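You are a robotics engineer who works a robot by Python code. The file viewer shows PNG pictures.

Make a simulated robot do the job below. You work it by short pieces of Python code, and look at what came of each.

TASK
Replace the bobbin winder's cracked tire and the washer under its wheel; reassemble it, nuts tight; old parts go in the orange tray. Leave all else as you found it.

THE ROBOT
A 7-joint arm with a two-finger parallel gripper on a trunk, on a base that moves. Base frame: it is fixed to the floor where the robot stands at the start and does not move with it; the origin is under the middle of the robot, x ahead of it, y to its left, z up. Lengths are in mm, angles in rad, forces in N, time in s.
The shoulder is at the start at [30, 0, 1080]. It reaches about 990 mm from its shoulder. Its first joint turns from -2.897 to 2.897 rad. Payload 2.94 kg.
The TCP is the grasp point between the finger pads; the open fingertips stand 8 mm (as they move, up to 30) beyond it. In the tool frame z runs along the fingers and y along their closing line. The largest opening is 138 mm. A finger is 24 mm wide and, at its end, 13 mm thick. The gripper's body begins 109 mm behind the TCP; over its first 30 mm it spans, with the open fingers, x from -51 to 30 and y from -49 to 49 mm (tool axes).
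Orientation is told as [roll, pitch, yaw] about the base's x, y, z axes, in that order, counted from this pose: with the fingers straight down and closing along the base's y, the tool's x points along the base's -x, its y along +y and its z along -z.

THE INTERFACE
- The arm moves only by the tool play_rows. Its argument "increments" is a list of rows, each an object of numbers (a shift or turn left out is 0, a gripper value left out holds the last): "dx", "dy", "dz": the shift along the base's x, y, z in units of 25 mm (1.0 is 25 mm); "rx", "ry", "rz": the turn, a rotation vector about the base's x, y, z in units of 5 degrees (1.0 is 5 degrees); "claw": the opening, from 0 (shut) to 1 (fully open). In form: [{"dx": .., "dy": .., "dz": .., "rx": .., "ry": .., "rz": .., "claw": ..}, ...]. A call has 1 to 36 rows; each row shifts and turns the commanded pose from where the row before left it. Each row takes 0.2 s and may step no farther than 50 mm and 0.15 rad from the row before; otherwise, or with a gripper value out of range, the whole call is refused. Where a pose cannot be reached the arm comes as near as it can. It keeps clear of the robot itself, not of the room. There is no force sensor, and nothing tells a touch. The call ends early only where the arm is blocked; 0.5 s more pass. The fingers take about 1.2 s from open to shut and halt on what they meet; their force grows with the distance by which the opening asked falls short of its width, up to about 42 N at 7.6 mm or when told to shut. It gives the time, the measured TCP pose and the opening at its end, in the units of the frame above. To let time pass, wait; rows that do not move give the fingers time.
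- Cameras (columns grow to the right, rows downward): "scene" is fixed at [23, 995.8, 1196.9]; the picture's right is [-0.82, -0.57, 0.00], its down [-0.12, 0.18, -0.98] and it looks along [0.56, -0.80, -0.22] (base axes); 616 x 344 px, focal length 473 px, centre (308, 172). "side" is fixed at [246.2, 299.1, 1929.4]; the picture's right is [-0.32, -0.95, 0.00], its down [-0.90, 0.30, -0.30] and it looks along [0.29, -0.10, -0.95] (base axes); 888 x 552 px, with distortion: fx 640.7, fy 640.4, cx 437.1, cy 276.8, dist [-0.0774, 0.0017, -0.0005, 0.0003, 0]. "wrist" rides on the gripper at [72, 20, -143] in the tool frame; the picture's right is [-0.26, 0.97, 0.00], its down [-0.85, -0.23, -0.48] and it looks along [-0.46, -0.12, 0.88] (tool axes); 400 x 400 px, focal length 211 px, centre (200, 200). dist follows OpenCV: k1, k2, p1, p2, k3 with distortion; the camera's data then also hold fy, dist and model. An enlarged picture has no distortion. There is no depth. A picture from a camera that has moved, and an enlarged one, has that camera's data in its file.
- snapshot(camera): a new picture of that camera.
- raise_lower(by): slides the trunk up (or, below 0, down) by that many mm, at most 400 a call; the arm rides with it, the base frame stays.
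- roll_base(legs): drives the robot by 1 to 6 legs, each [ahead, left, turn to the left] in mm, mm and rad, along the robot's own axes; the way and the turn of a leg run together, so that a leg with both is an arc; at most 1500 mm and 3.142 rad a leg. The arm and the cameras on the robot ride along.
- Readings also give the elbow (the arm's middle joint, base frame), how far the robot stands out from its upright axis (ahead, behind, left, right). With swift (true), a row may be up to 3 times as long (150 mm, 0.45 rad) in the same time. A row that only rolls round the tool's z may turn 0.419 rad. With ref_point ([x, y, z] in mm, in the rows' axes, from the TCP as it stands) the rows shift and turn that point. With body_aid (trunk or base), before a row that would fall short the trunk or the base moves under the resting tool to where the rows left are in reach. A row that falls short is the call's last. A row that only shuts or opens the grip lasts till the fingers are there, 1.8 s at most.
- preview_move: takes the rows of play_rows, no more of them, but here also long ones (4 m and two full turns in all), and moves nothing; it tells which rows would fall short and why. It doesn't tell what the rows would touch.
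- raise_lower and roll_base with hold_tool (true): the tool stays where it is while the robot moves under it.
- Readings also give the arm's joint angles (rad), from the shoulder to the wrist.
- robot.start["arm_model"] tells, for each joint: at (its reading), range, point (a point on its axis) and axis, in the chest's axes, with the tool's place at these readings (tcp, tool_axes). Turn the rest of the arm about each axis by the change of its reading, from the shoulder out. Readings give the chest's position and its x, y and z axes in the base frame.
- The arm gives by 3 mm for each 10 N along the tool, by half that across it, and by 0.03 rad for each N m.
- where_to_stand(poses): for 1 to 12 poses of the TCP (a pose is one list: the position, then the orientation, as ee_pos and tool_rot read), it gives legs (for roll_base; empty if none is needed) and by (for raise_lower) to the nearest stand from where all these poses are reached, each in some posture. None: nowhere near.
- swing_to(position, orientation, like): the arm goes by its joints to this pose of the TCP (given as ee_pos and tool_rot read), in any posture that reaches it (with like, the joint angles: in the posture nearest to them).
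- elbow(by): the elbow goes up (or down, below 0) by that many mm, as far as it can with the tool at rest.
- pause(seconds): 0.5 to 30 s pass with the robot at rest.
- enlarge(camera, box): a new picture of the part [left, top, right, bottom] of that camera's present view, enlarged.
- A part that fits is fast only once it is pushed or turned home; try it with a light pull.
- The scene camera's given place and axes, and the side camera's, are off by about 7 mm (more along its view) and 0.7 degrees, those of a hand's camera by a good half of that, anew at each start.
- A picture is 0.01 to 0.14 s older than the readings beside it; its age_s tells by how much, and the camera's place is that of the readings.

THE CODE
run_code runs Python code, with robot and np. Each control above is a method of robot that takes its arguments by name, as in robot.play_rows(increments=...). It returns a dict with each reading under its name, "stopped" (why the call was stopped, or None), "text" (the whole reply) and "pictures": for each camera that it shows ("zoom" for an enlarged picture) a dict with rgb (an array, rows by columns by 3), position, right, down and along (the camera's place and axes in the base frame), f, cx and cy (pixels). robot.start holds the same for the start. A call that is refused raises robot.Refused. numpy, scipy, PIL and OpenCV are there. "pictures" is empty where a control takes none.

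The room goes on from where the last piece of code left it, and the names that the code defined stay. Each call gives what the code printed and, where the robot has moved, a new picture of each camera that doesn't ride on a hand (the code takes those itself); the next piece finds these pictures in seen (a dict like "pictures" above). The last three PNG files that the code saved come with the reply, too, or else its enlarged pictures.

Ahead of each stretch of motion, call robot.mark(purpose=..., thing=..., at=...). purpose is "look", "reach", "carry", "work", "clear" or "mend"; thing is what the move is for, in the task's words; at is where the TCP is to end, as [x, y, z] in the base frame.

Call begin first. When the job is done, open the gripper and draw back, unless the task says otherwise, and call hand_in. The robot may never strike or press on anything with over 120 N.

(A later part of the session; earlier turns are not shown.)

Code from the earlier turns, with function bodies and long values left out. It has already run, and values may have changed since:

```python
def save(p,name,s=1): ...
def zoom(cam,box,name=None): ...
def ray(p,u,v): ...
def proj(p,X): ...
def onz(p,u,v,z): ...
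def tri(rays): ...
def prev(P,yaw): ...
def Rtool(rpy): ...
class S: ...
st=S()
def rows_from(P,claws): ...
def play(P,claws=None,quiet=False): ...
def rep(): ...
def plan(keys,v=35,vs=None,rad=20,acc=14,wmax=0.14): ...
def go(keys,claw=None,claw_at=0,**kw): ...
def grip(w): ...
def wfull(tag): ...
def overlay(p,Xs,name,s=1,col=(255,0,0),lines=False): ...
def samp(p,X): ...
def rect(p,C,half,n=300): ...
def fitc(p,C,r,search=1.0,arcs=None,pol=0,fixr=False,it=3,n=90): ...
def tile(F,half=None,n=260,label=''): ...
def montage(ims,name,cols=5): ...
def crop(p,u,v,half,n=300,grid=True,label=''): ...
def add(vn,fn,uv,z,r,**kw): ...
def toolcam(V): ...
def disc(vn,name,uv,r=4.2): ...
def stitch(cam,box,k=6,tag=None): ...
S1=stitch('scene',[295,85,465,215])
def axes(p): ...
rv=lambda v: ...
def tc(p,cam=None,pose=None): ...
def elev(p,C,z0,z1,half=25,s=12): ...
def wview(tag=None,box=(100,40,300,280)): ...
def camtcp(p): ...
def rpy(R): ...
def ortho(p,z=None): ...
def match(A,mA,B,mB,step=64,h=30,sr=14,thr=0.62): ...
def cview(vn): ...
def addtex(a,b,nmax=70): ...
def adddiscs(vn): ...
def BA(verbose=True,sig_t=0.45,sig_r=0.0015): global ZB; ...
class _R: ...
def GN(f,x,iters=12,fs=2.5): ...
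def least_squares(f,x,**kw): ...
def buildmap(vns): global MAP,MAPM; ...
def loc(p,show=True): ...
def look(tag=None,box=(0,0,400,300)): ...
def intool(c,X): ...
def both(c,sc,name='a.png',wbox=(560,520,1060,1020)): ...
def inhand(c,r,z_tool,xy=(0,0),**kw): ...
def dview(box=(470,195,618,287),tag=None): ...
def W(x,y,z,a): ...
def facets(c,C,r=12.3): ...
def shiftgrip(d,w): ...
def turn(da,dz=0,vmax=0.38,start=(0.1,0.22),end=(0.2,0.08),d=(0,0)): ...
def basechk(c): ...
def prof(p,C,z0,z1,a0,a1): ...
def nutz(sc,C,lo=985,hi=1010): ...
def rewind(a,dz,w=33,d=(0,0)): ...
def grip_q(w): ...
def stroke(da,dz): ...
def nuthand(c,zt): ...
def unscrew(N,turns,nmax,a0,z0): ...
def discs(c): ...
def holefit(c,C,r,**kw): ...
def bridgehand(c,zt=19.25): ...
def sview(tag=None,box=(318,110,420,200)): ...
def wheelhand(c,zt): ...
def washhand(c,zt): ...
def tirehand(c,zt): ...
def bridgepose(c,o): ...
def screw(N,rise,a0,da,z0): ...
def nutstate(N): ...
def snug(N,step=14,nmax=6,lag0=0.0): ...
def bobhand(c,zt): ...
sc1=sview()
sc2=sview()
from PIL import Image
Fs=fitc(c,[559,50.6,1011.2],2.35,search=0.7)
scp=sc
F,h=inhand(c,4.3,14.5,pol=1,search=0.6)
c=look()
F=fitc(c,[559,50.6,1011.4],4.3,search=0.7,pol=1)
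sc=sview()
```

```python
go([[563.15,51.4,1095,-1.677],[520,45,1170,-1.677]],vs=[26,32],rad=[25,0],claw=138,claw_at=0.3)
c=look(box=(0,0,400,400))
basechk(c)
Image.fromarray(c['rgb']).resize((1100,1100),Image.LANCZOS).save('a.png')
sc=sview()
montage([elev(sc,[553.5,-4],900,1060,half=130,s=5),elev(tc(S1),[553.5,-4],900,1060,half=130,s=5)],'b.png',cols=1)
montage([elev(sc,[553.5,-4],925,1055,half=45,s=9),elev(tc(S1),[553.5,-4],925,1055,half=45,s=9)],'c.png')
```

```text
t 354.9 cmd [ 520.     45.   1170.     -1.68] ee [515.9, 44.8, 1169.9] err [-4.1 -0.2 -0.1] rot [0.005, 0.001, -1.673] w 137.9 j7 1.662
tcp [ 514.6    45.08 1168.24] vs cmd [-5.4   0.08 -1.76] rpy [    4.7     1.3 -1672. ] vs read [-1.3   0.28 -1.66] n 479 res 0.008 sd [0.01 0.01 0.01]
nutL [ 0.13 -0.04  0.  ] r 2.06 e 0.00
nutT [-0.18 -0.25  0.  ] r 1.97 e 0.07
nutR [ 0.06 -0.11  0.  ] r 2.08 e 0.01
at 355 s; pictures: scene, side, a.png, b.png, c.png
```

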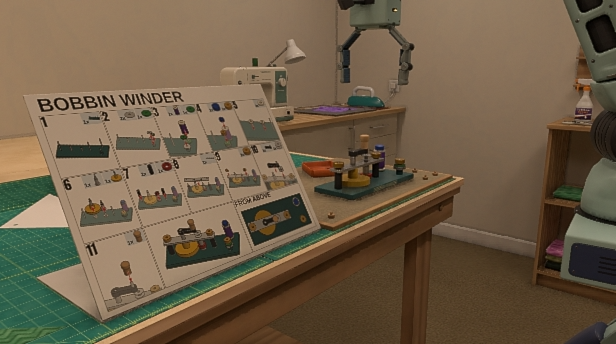

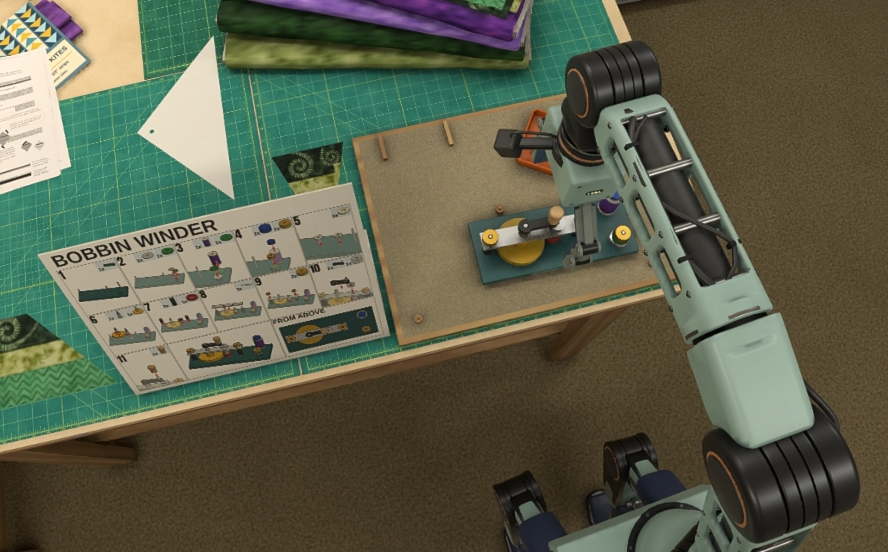

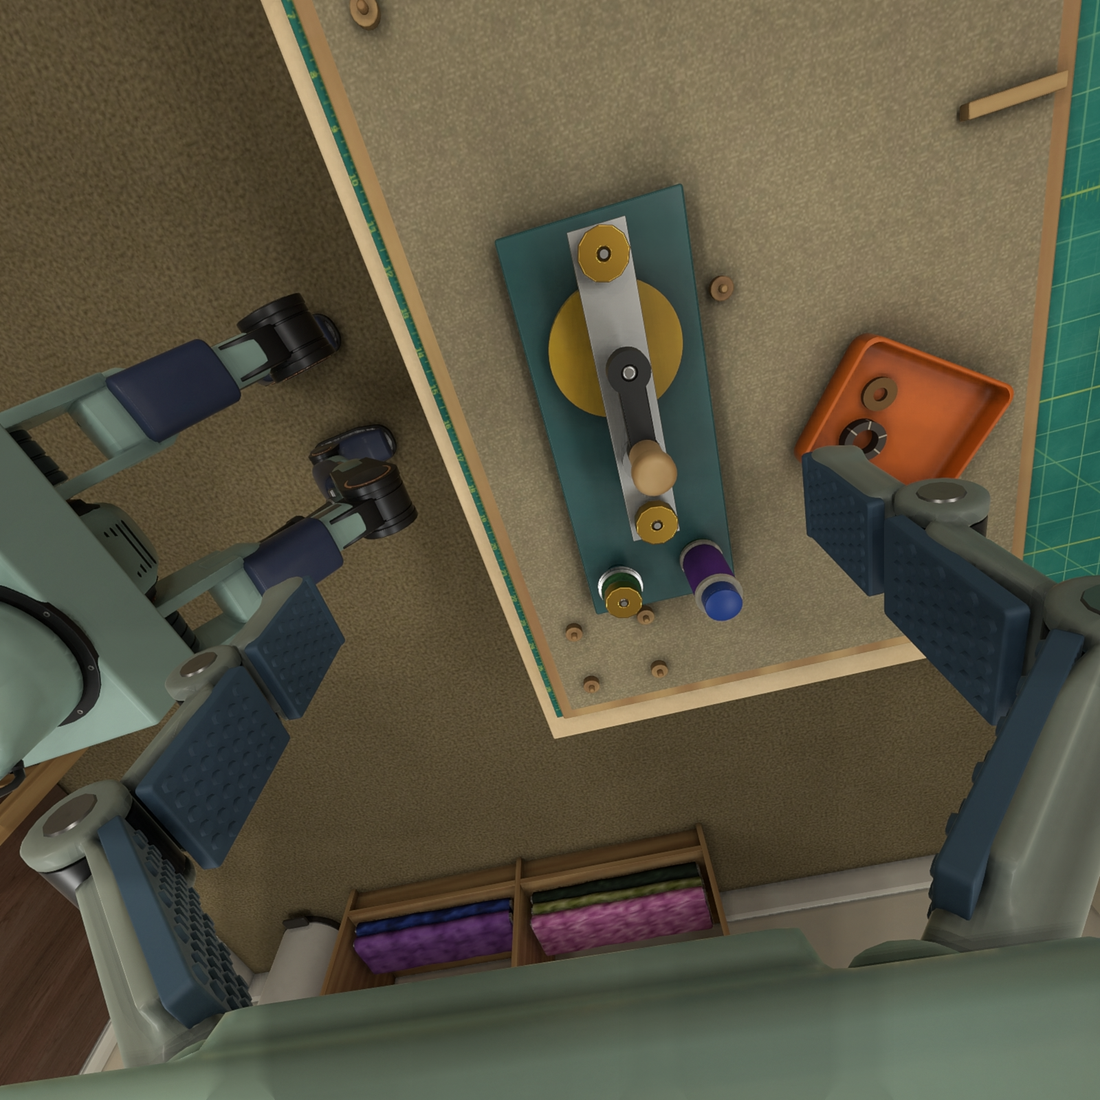

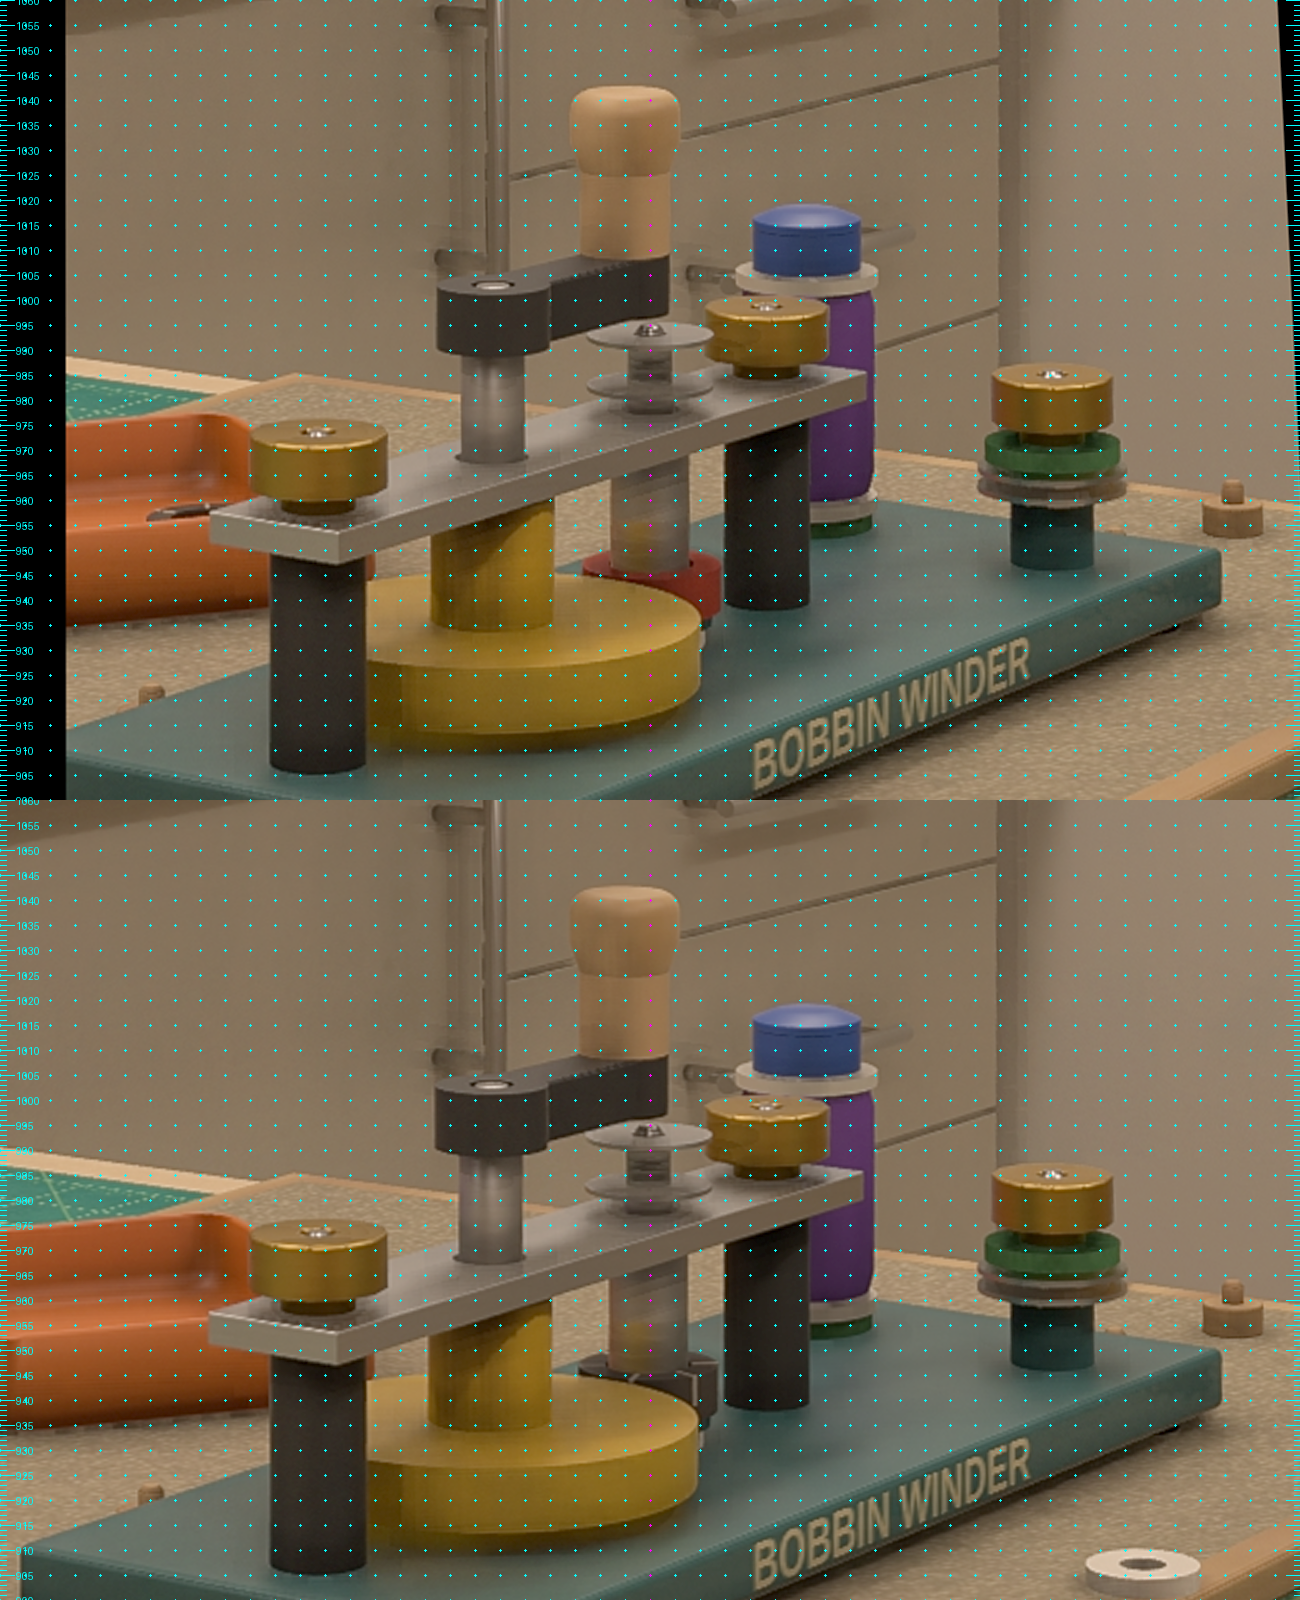

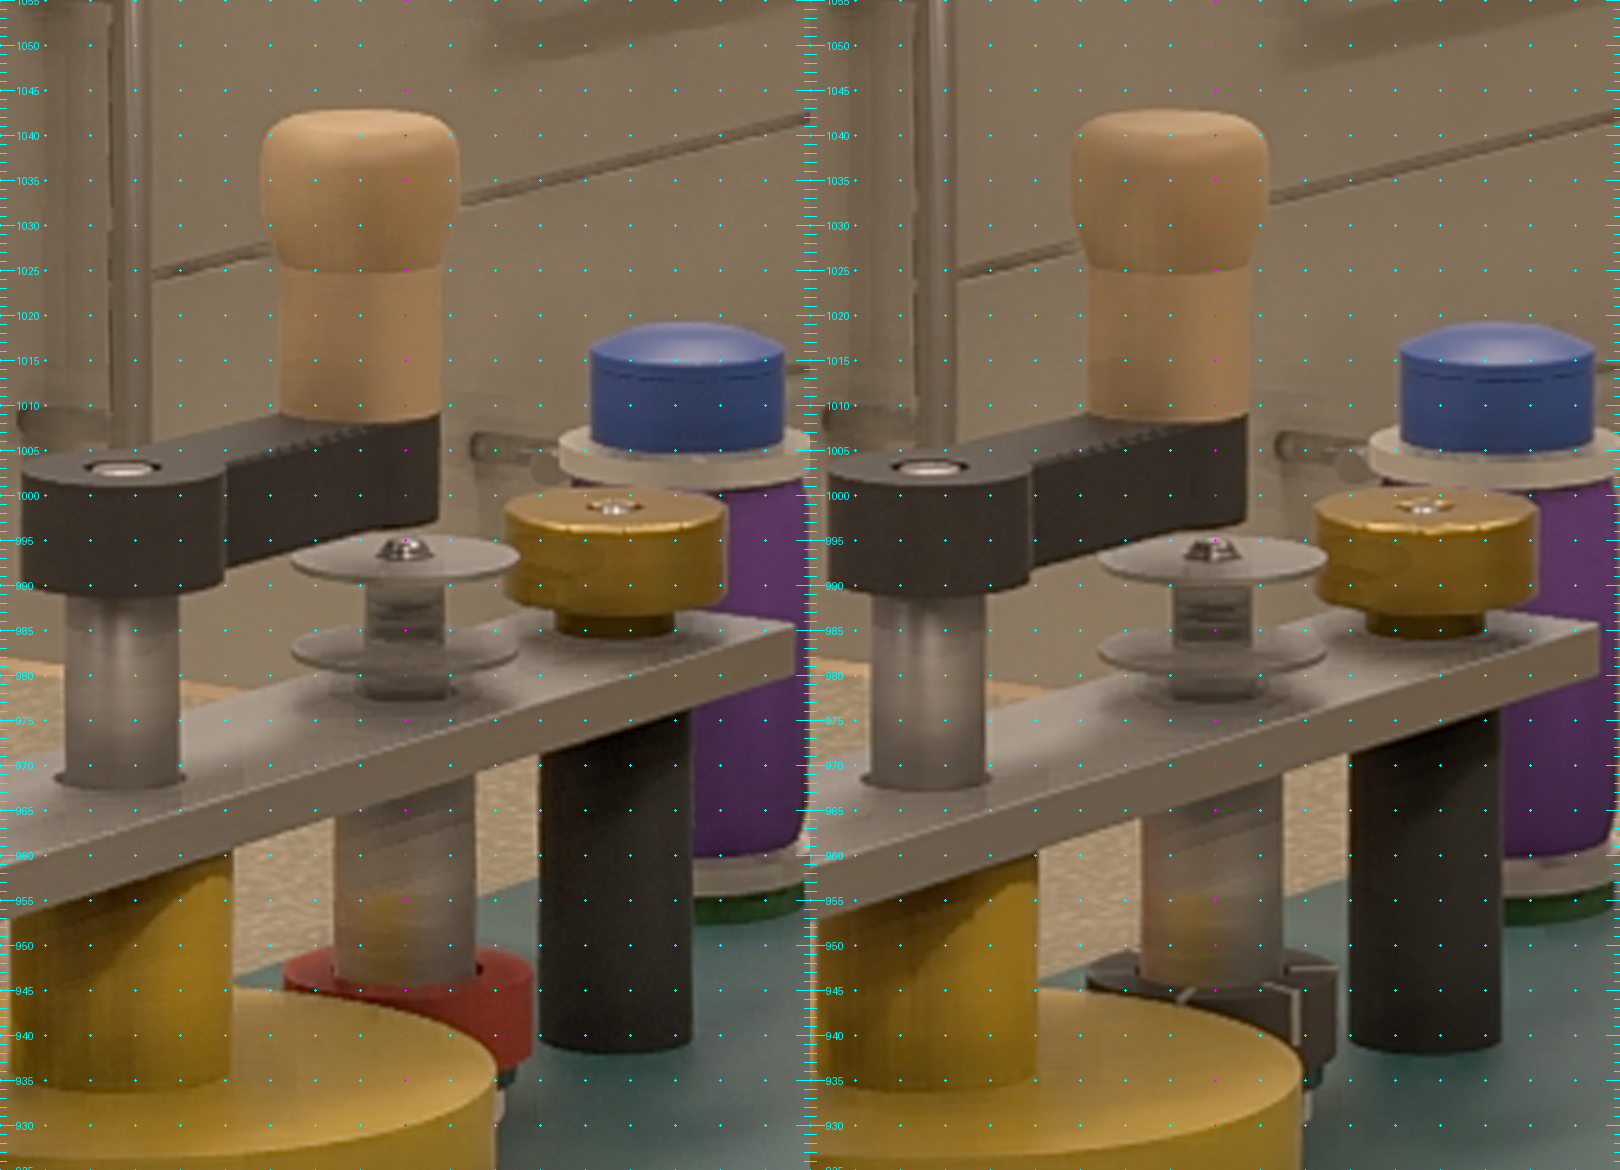

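```python
s0=robot.start['pictures']
ims=[]
for k in ('side','scene'):
    ims+= [Image.fromarray(s0[k]['rgb']),Image.fromarray(seen[k]['rgb'])]
montage(ims,'a.png',cols=2)
z=robot.enlarge(camera='wrist',box=[280,110,380,190])['pictures']['zoom']
Image.fromarray(z['rgb']).save('b.png')
```

```text
at 355 s; pictures: a.png, b.png
```

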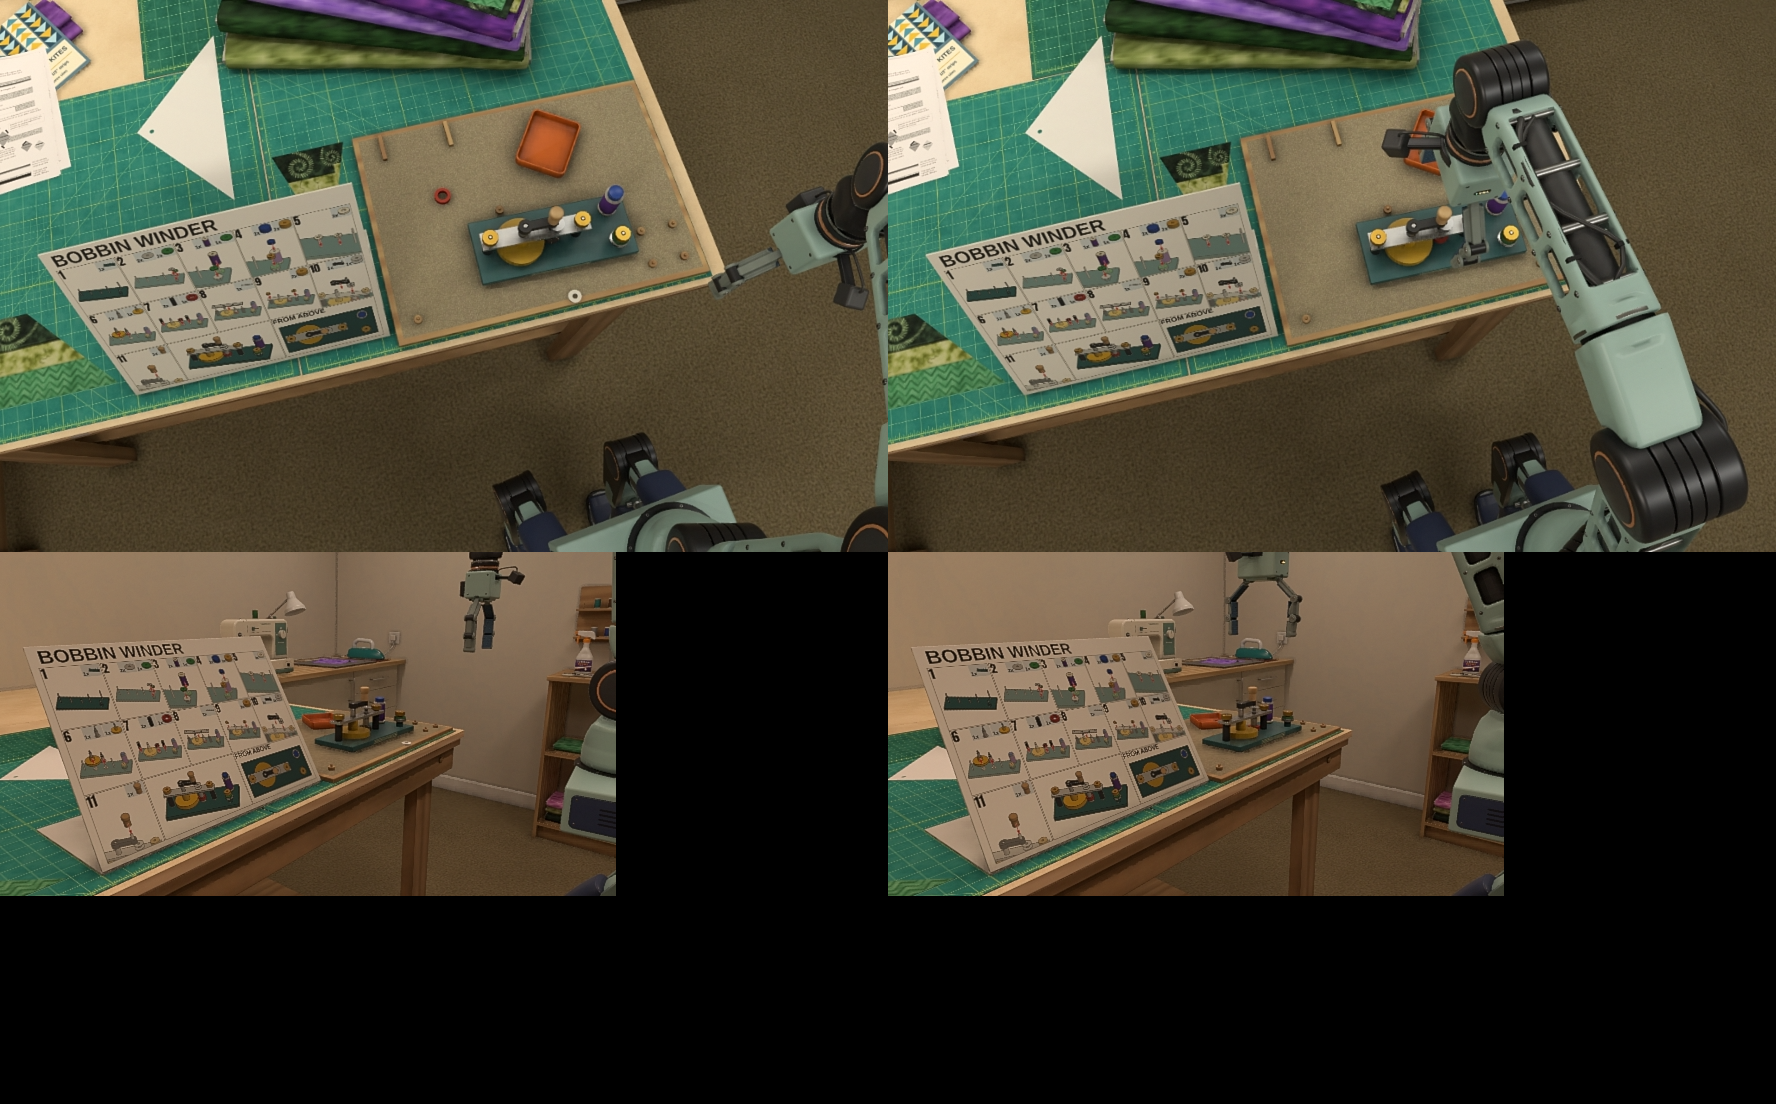

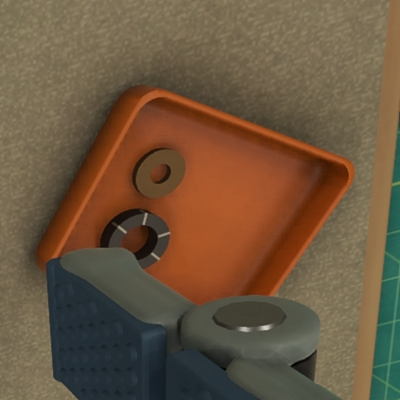

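```python
np.set_printoptions(precision=2,suppress=True,linewidth=200)
print('--- log start')
for q,r in st.log[:22]: print(r['time'],q,r['ee_pos'],np.array(r['ee_pos'])-q[:3],r['gripper_width'])
print('--- log end')
for q,r in st.log[-24:]: print(r['time'],q,r['ee_pos'],np.array(r['ee_pos'])-q[:3],r['gripper_width'])
print('--- locs start')
for l in st.locs[:12]: print(l[0],l[1],l[1]-l[0][:3],l[2]*1000)
print('--- locs end')
for l in st.locs[-18:]: print(l[0],l[1],l[1]-l[0][:3],l[2]*1000)
montage([elev(s_,[553.5,-4],930,1005,half=22,s=12) for s_ in (sc1,sc2,sc)],'a.png')
```

```text
--- log start
3.5 [ 560.     48.   1100.     -1.68] [558.2, 47.3, 1100.4] [-1.8 -0.7  0.4] 41.9
5.1 [ 560.4    51.1  1025.6    -1.68] [558.6, 51.2, 1025.8] [-1.8  0.1  0.2] 41.9
5.6 [ 561.1    50.3  1025.6    -1.68] [560.2, 50.0, 1025.8] [-0.9 -0.3  0.2] 41.9
6.6 [ 561.1    50.3  1025.6    -1.68] [560.3, 49.9, 1025.7] [-0.8 -0.4  0.1] 22.2
7.8 [ 561.1    50.3  1033.6    -1.68] [558.9, 50.1, 1034.6] [-2.2 -0.2  1. ] 22.2
10.3 [670.    80.   942.    -1.68] [667.7, 79.7, 942.1] [-2.3 -0.3  0.1] 22.2
11.1 [670.    80.   942.    -1.68] [668.9, 79.9, 942.7] [-1.1 -0.1  0.7] 37.7
13.9 [ 555.5    -3.3  1005.     -1.68] [553.2, -4.6, 1005.4] [-2.3 -1.3  0.4] 37.7
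14.4 [ 555.2    -2.9  1004.8    -1.68] [554.0, -4.1, 1005.7] [-1.2 -1.2  0.9] 37.7
15.5 [ 555.2    -2.9  1004.8    -1.68] [554.0, -4.1, 1005.7] [-1.2 -1.2  0.9] 25.6
16.6 [ 555.2    -2.9  1013.8    -1.68] [552.6, -2.9, 1014.5] [-2.6  0.   0.7] 25.6
19.4 [ 521.65 -158.55  953.8    -1.68] [520.0, -159.0, 953.7] [-1.65 -0.45 -0.1 ] 25.6
20.4 [ 521.35 -158.4   946.2    -1.68] [520.1, -157.9, 947.0] [-1.25  0.5   0.8 ] 25.6
21.2 [ 521.35 -158.4   946.2    -1.68] [520.0, -157.9, 946.7] [-1.35  0.5   0.5 ] 35.9
24.6 [ 550.95  -46.11 1005.4    -2.98] [548.9, -47.0, 1007.2] [-2.05 -0.89  1.8 ] 35.9
25.4 [ 551.35  -46.36 1005.6    -2.98] [549.0, -47.3, 1007.4] [-2.35 -0.94  1.8 ] 25.0
29.2 [ 551.35  -46.36 1005.6    -0.89] [548.8, -47.0, 1007.6] [-2.55 -0.64  2.  ] 24.4
32.1 [ 551.35  -46.36 1006.6     2.78] [550.6, -47.0, 1006.8] [-0.75 -0.64  0.2 ] 23.9
32.6 [ 551.35  -46.36 1006.6     2.78] [550.8, -46.9, 1006.9] [-0.55 -0.54  0.3 ] 33.4
36.5 [ 551.35  -46.36 1006.9    -3.09] [550.7, -46.8, 1007.3] [-0.65 -0.44  0.4 ] 33.4
37.2 [ 551.35  -46.36 1006.9    -3.09] [550.7, -46.9, 1007.3] [-0.65 -0.54  0.4 ] 26.1
40.9 [ 551.35  -46.36 1009.4     2.67] [549.9, -46.8, 1008.4] [-1.45 -0.44 -1.  ] 26.1
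--- log end
324.6 [ 553.45  -46.8  1006.7    -2.04] [550.1, -47.3, 1006.4] [-3.35 -0.5  -0.3 ] 24.0
325.7 [ 553.45  -46.8  1006.7    -2.32] [549.9, -47.5, 1006.4] [-3.55 -0.7  -0.3 ] 24.4
326.6 [ 553.45  -46.8  1006.7    -2.6 ] [551.5, -47.8, 1005.8] [-1.95 -1.   -0.9 ] 24.9
327.8 [ 553.45  -46.8  1006.7    -2.98] [551.9, -47.6, 1005.8] [-1.55 -0.8  -0.9 ] 25.6
328.4 [ 553.45  -46.8  1006.7    -2.98] [552.0, -48.0, 1005.8] [-1.45 -1.2  -0.9 ] 33.7
332.4 [ 523.8  -158.35  947.2    -1.68] [520.0, -159.1, 946.2] [-3.8  -0.75 -1.  ] 37.5
333.2 [ 523.95 -158.05  947.8    -1.68] [521.3, -159.0, 946.3] [-2.65 -0.95 -1.5 ] 25.5
336.3 [ 557.89   -4.27 1022.89   -1.68] [554.4, -5.3, 1023.2] [-3.49 -1.03  0.31] 25.5
338.1 [ 557.99   -4.27 1007.     -1.68] [554.9, -6.5, 1006.0] [-3.09 -2.23 -1.  ] 25.5
338.7 [ 557.99   -4.27 1003.2    -1.68] [554.7, -6.4, 1005.7] [-3.29 -2.13  2.5 ] 25.5
339.6 [ 557.99   -4.27 1008.07   -1.68] [555.4, -6.0, 1006.0] [-2.59 -1.73 -2.07] 25.5
340.1 [ 557.99   -3.97 1009.37   -1.68] [556.2, -4.5, 1007.1] [-1.79 -0.53 -2.27] 25.5
340.9 [ 557.99   -3.8  1006.     -1.68] [554.8, -5.8, 1006.7] [-3.19 -2.    0.7 ] 25.5
341.7 [ 557.99   -3.8  1006.     -1.68] [554.7, -5.5, 1004.8] [-3.29 -1.7  -1.2 ] 38.6
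344.3 [672.4   80.4  962.8   -1.68] [668.8, 80.3, 961.3] [-3.6 -0.1 -1.5] 38.6
345.3 [672.5   80.9  943.7   -1.68] [669.3, 80.4, 942.5] [-3.2 -0.5 -1.2] 38.6
346.1 [672.5   80.9  943.7   -1.68] [669.3, 80.4, 942.8] [-3.2 -0.5 -0.9] 21.6
348.6 [ 563.2    51.5  1042.7    -1.68] [558.7, 50.3, 1041.9] [-4.5 -1.2 -0.8] 21.6
349.8 [ 563.15   51.55 1026.5    -1.68] [560.8, 50.7, 1027.1] [-2.35 -0.85  0.6 ] 21.6
350.6 [ 563.05   51.55 1022.     -1.68] [559.5, 50.7, 1026.5] [-3.55 -0.85  4.5 ] 21.6
351.6 [ 563.2    51.45 1030.     -1.68] [560.4, 50.2, 1027.3] [-2.8  -1.25 -2.7 ] 21.6
352.1 [ 563.15   51.4  1026.3    -1.68] [560.8, 50.6, 1026.8] [-2.35 -0.8   0.5 ] 21.6
352.9 [ 563.15   51.4  1026.3    -1.68] [560.0, 51.2, 1025.1] [-3.15 -0.2  -1.2 ] 41.6
354.9 [ 520.     45.   1170.     -1.68] [515.9, 44.8, 1169.9] [-4.1 -0.2 -0.1] 137.9
--- locs start
[ 560.4    51.1  1025.6    -1.68] [ 558.53   50.92 1025.62] [-1.87 -0.18  0.02] [    1.38    -2.21 -1675.01]
[ 561.1    50.3  1025.6    -1.68] [ 559.11   49.95 1025.76] [-1.99 -0.35  0.16] [    1.9     -2.09 -1675.09]
[ 561.1    50.3  1025.6    -1.68] [ 559.15   49.84 1025.7 ] [-1.95 -0.46  0.1 ] [    1.94    -1.98 -1675.32]
[ 561.1    50.3  1033.6    -1.68] [ 558.78   50.16 1033.87] [-2.32 -0.14  0.27] [    2.46    -1.68 -1675.37]
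[670.    80.   942.    -1.68] [667.7   80.3  942.17] [-2.3   0.3   0.17] [    1.11    -2.7  -1675.28]
[670.    80.   942.    -1.68] [668.31  79.43 942.1 ] [-1.69 -0.57  0.1 ] [    1.3     -2.66 -1675.24]
[ 555.5    -3.3  1005.     -1.68] [ 553.9    -4.39 1005.54] [-1.6  -1.09  0.54] [    1.07    -2.73 -1674.94]
[ 555.2    -2.9  1004.8    -1.68] [ 553.15   -3.51 1005.38] [-2.05 -0.61  0.58] [    1.18    -2.61 -1675.43]
[ 555.2    -2.9  1004.8    -1.68] [ 553.14   -3.37 1005.43] [-2.06 -0.47  0.63] [    1.53    -2.73 -1675.25]
[ 555.2    -2.9  1013.8    -1.68] [ 552.99   -3.34 1014.34] [-2.21 -0.44  0.54] [    1.93    -2.74 -1675.28]
[ 521.65 -158.55  953.8    -1.68] [ 520.08 -159.01  953.32] [-1.58 -0.46 -0.48] [    1.17    -2.72 -1675.24]
[ 521.35 -158.4   946.2    -1.68] [ 519.84 -158.52  946.91] [-1.51 -0.12  0.71] [    1.44    -2.79 -1675.24]
--- locs end
[ 553.45  -46.8  1006.7    -2.98] [ 548.85  -47.08 1005.55] [-4.61 -0.28 -1.15] [   -4.       3.83 -2978.04]
[ 523.8  -158.35  947.2    -1.68] [ 519.58 -158.91  945.21] [-4.22 -0.56 -1.99] [   -0.92     4.91 -1671.76]
[ 523.95 -158.05  947.8    -1.68] [ 519.8  -159.02  946.24] [-4.15 -0.97 -1.56] [   -0.26     4.82 -1671.67]
[ 557.89   -4.27 1022.89   -1.68] [ 553.35   -4.53 1021.64] [-4.54 -0.27 -1.25] [   -1.17     5.17 -1672.  ]
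[ 557.99   -4.27 1007.     -1.68] [ 553.18   -5.38 1005.85] [-4.81 -1.11 -1.15] [   -0.22     5.54 -1671.52]
[ 557.99   -4.27 1003.2    -1.68] [ 553.09   -5.33 1005.67] [-4.9  -1.06  2.47] [    1.75     6.02 -1671.77]
[ 557.99   -4.27 1008.07   -1.68] [ 553.75   -4.9  1005.94] [-4.24 -0.63 -2.12] [   -0.74     4.64 -1672.15]
[ 557.99   -3.97 1009.37   -1.68] [ 553.69   -4.68 1007.13] [-4.3  -0.72 -2.23] [   -0.42     4.86 -1671.8 ]
[ 557.99   -3.97 1009.37   -1.68] [ 553.69   -4.68 1007.13] [-4.3  -0.72 -2.23] [   -0.42     4.86 -1671.81]
[ 557.99   -3.8  1006.     -1.68] [ 553.43   -4.65 1004.63] [-4.56 -0.85 -1.37] [   -0.65     4.91 -1671.77]
[672.4   80.4  962.8   -1.68] [667.71  79.39 961.41] [-4.69 -1.01 -1.39] [   -0.29     5.06 -1671.56]
[672.5   80.9  943.7   -1.68] [667.78  80.23 942.19] [-4.72 -0.67 -1.51] [   -0.38     4.87 -1671.41]
[ 563.2    51.5  1042.7    -1.68] [ 558.95   51.33 1040.52] [-4.25 -0.17 -2.18] [   -3.64     0.33 -1672.03]
[ 563.15   51.55 1026.5    -1.68] [ 559.27   50.9  1026.68] [-3.88 -0.65  0.18] [   -2.       0.83 -1672.01]
[ 563.05   51.55 1022.     -1.68] [ 558.73   50.8  1025.72] [-4.32 -0.75  3.72] [    2.77     3.55 -1671.92]
[ 563.2    51.45 1030.     -1.68] [ 559.19   51.08 1026.85] [-4.01 -0.37 -3.15] [   -3.32     0.44 -1671.96]
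[ 563.15   51.4  1026.3    -1.68] [ 559.13   50.92 1024.29] [-4.02 -0.48 -2.01] [   -3.06     0.55 -1672.03]
[ 520.     45.   1170.     -1.68] [ 514.6    45.08 1168.24] [-5.4   0.08 -1.76] [    4.7      1.33 -1671.96]
at 355 s; pictures: a.png
```

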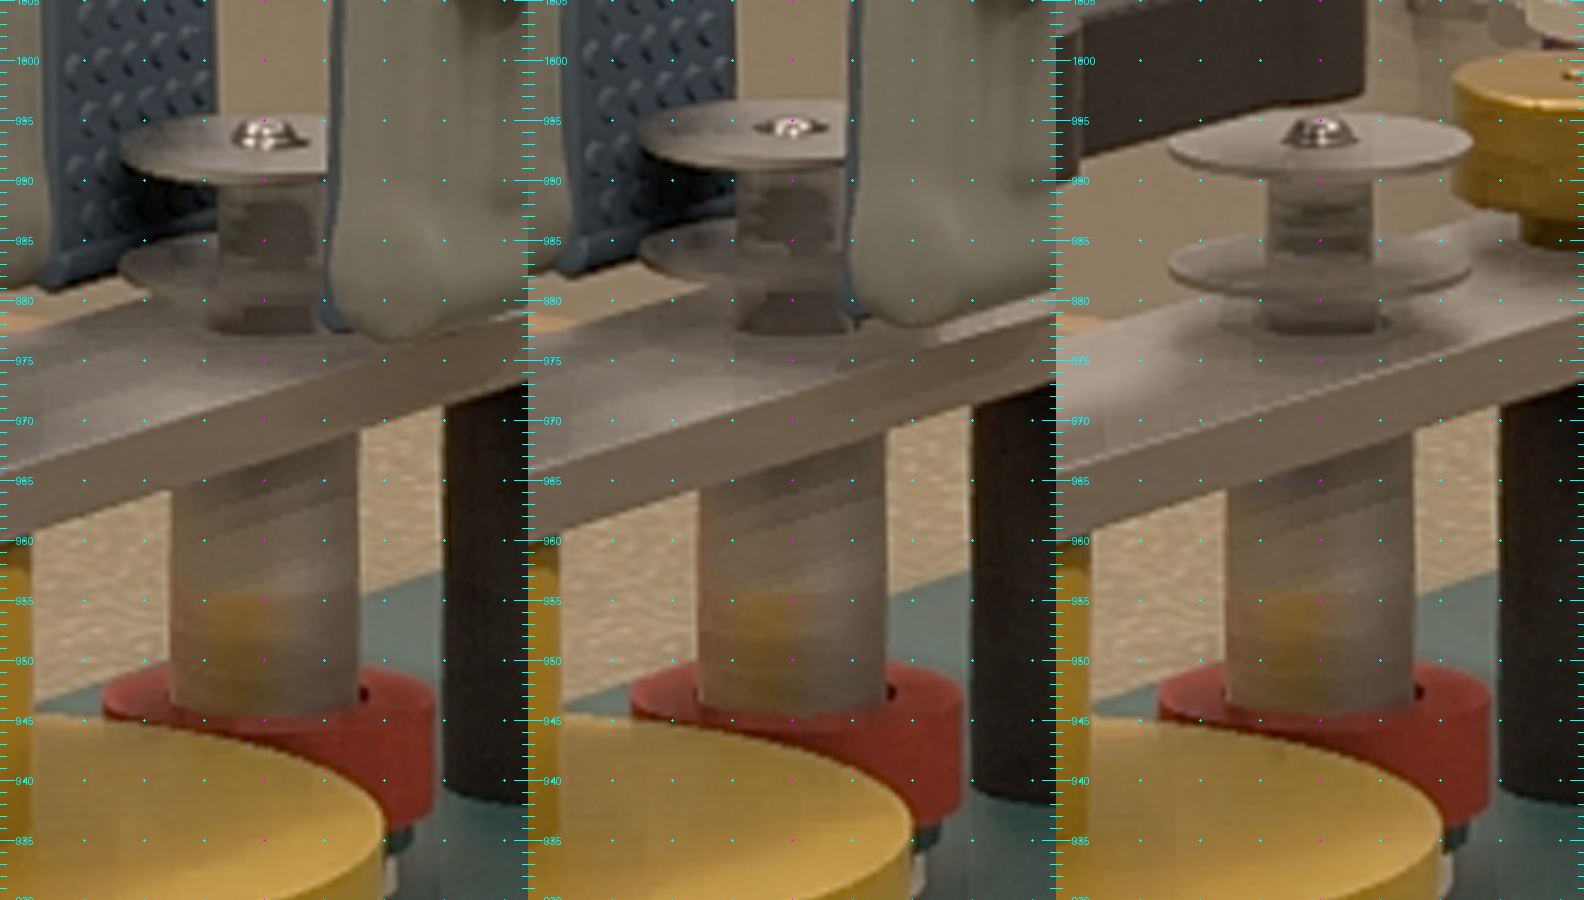

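Request:
hand_in()

```text
Handed in.
```

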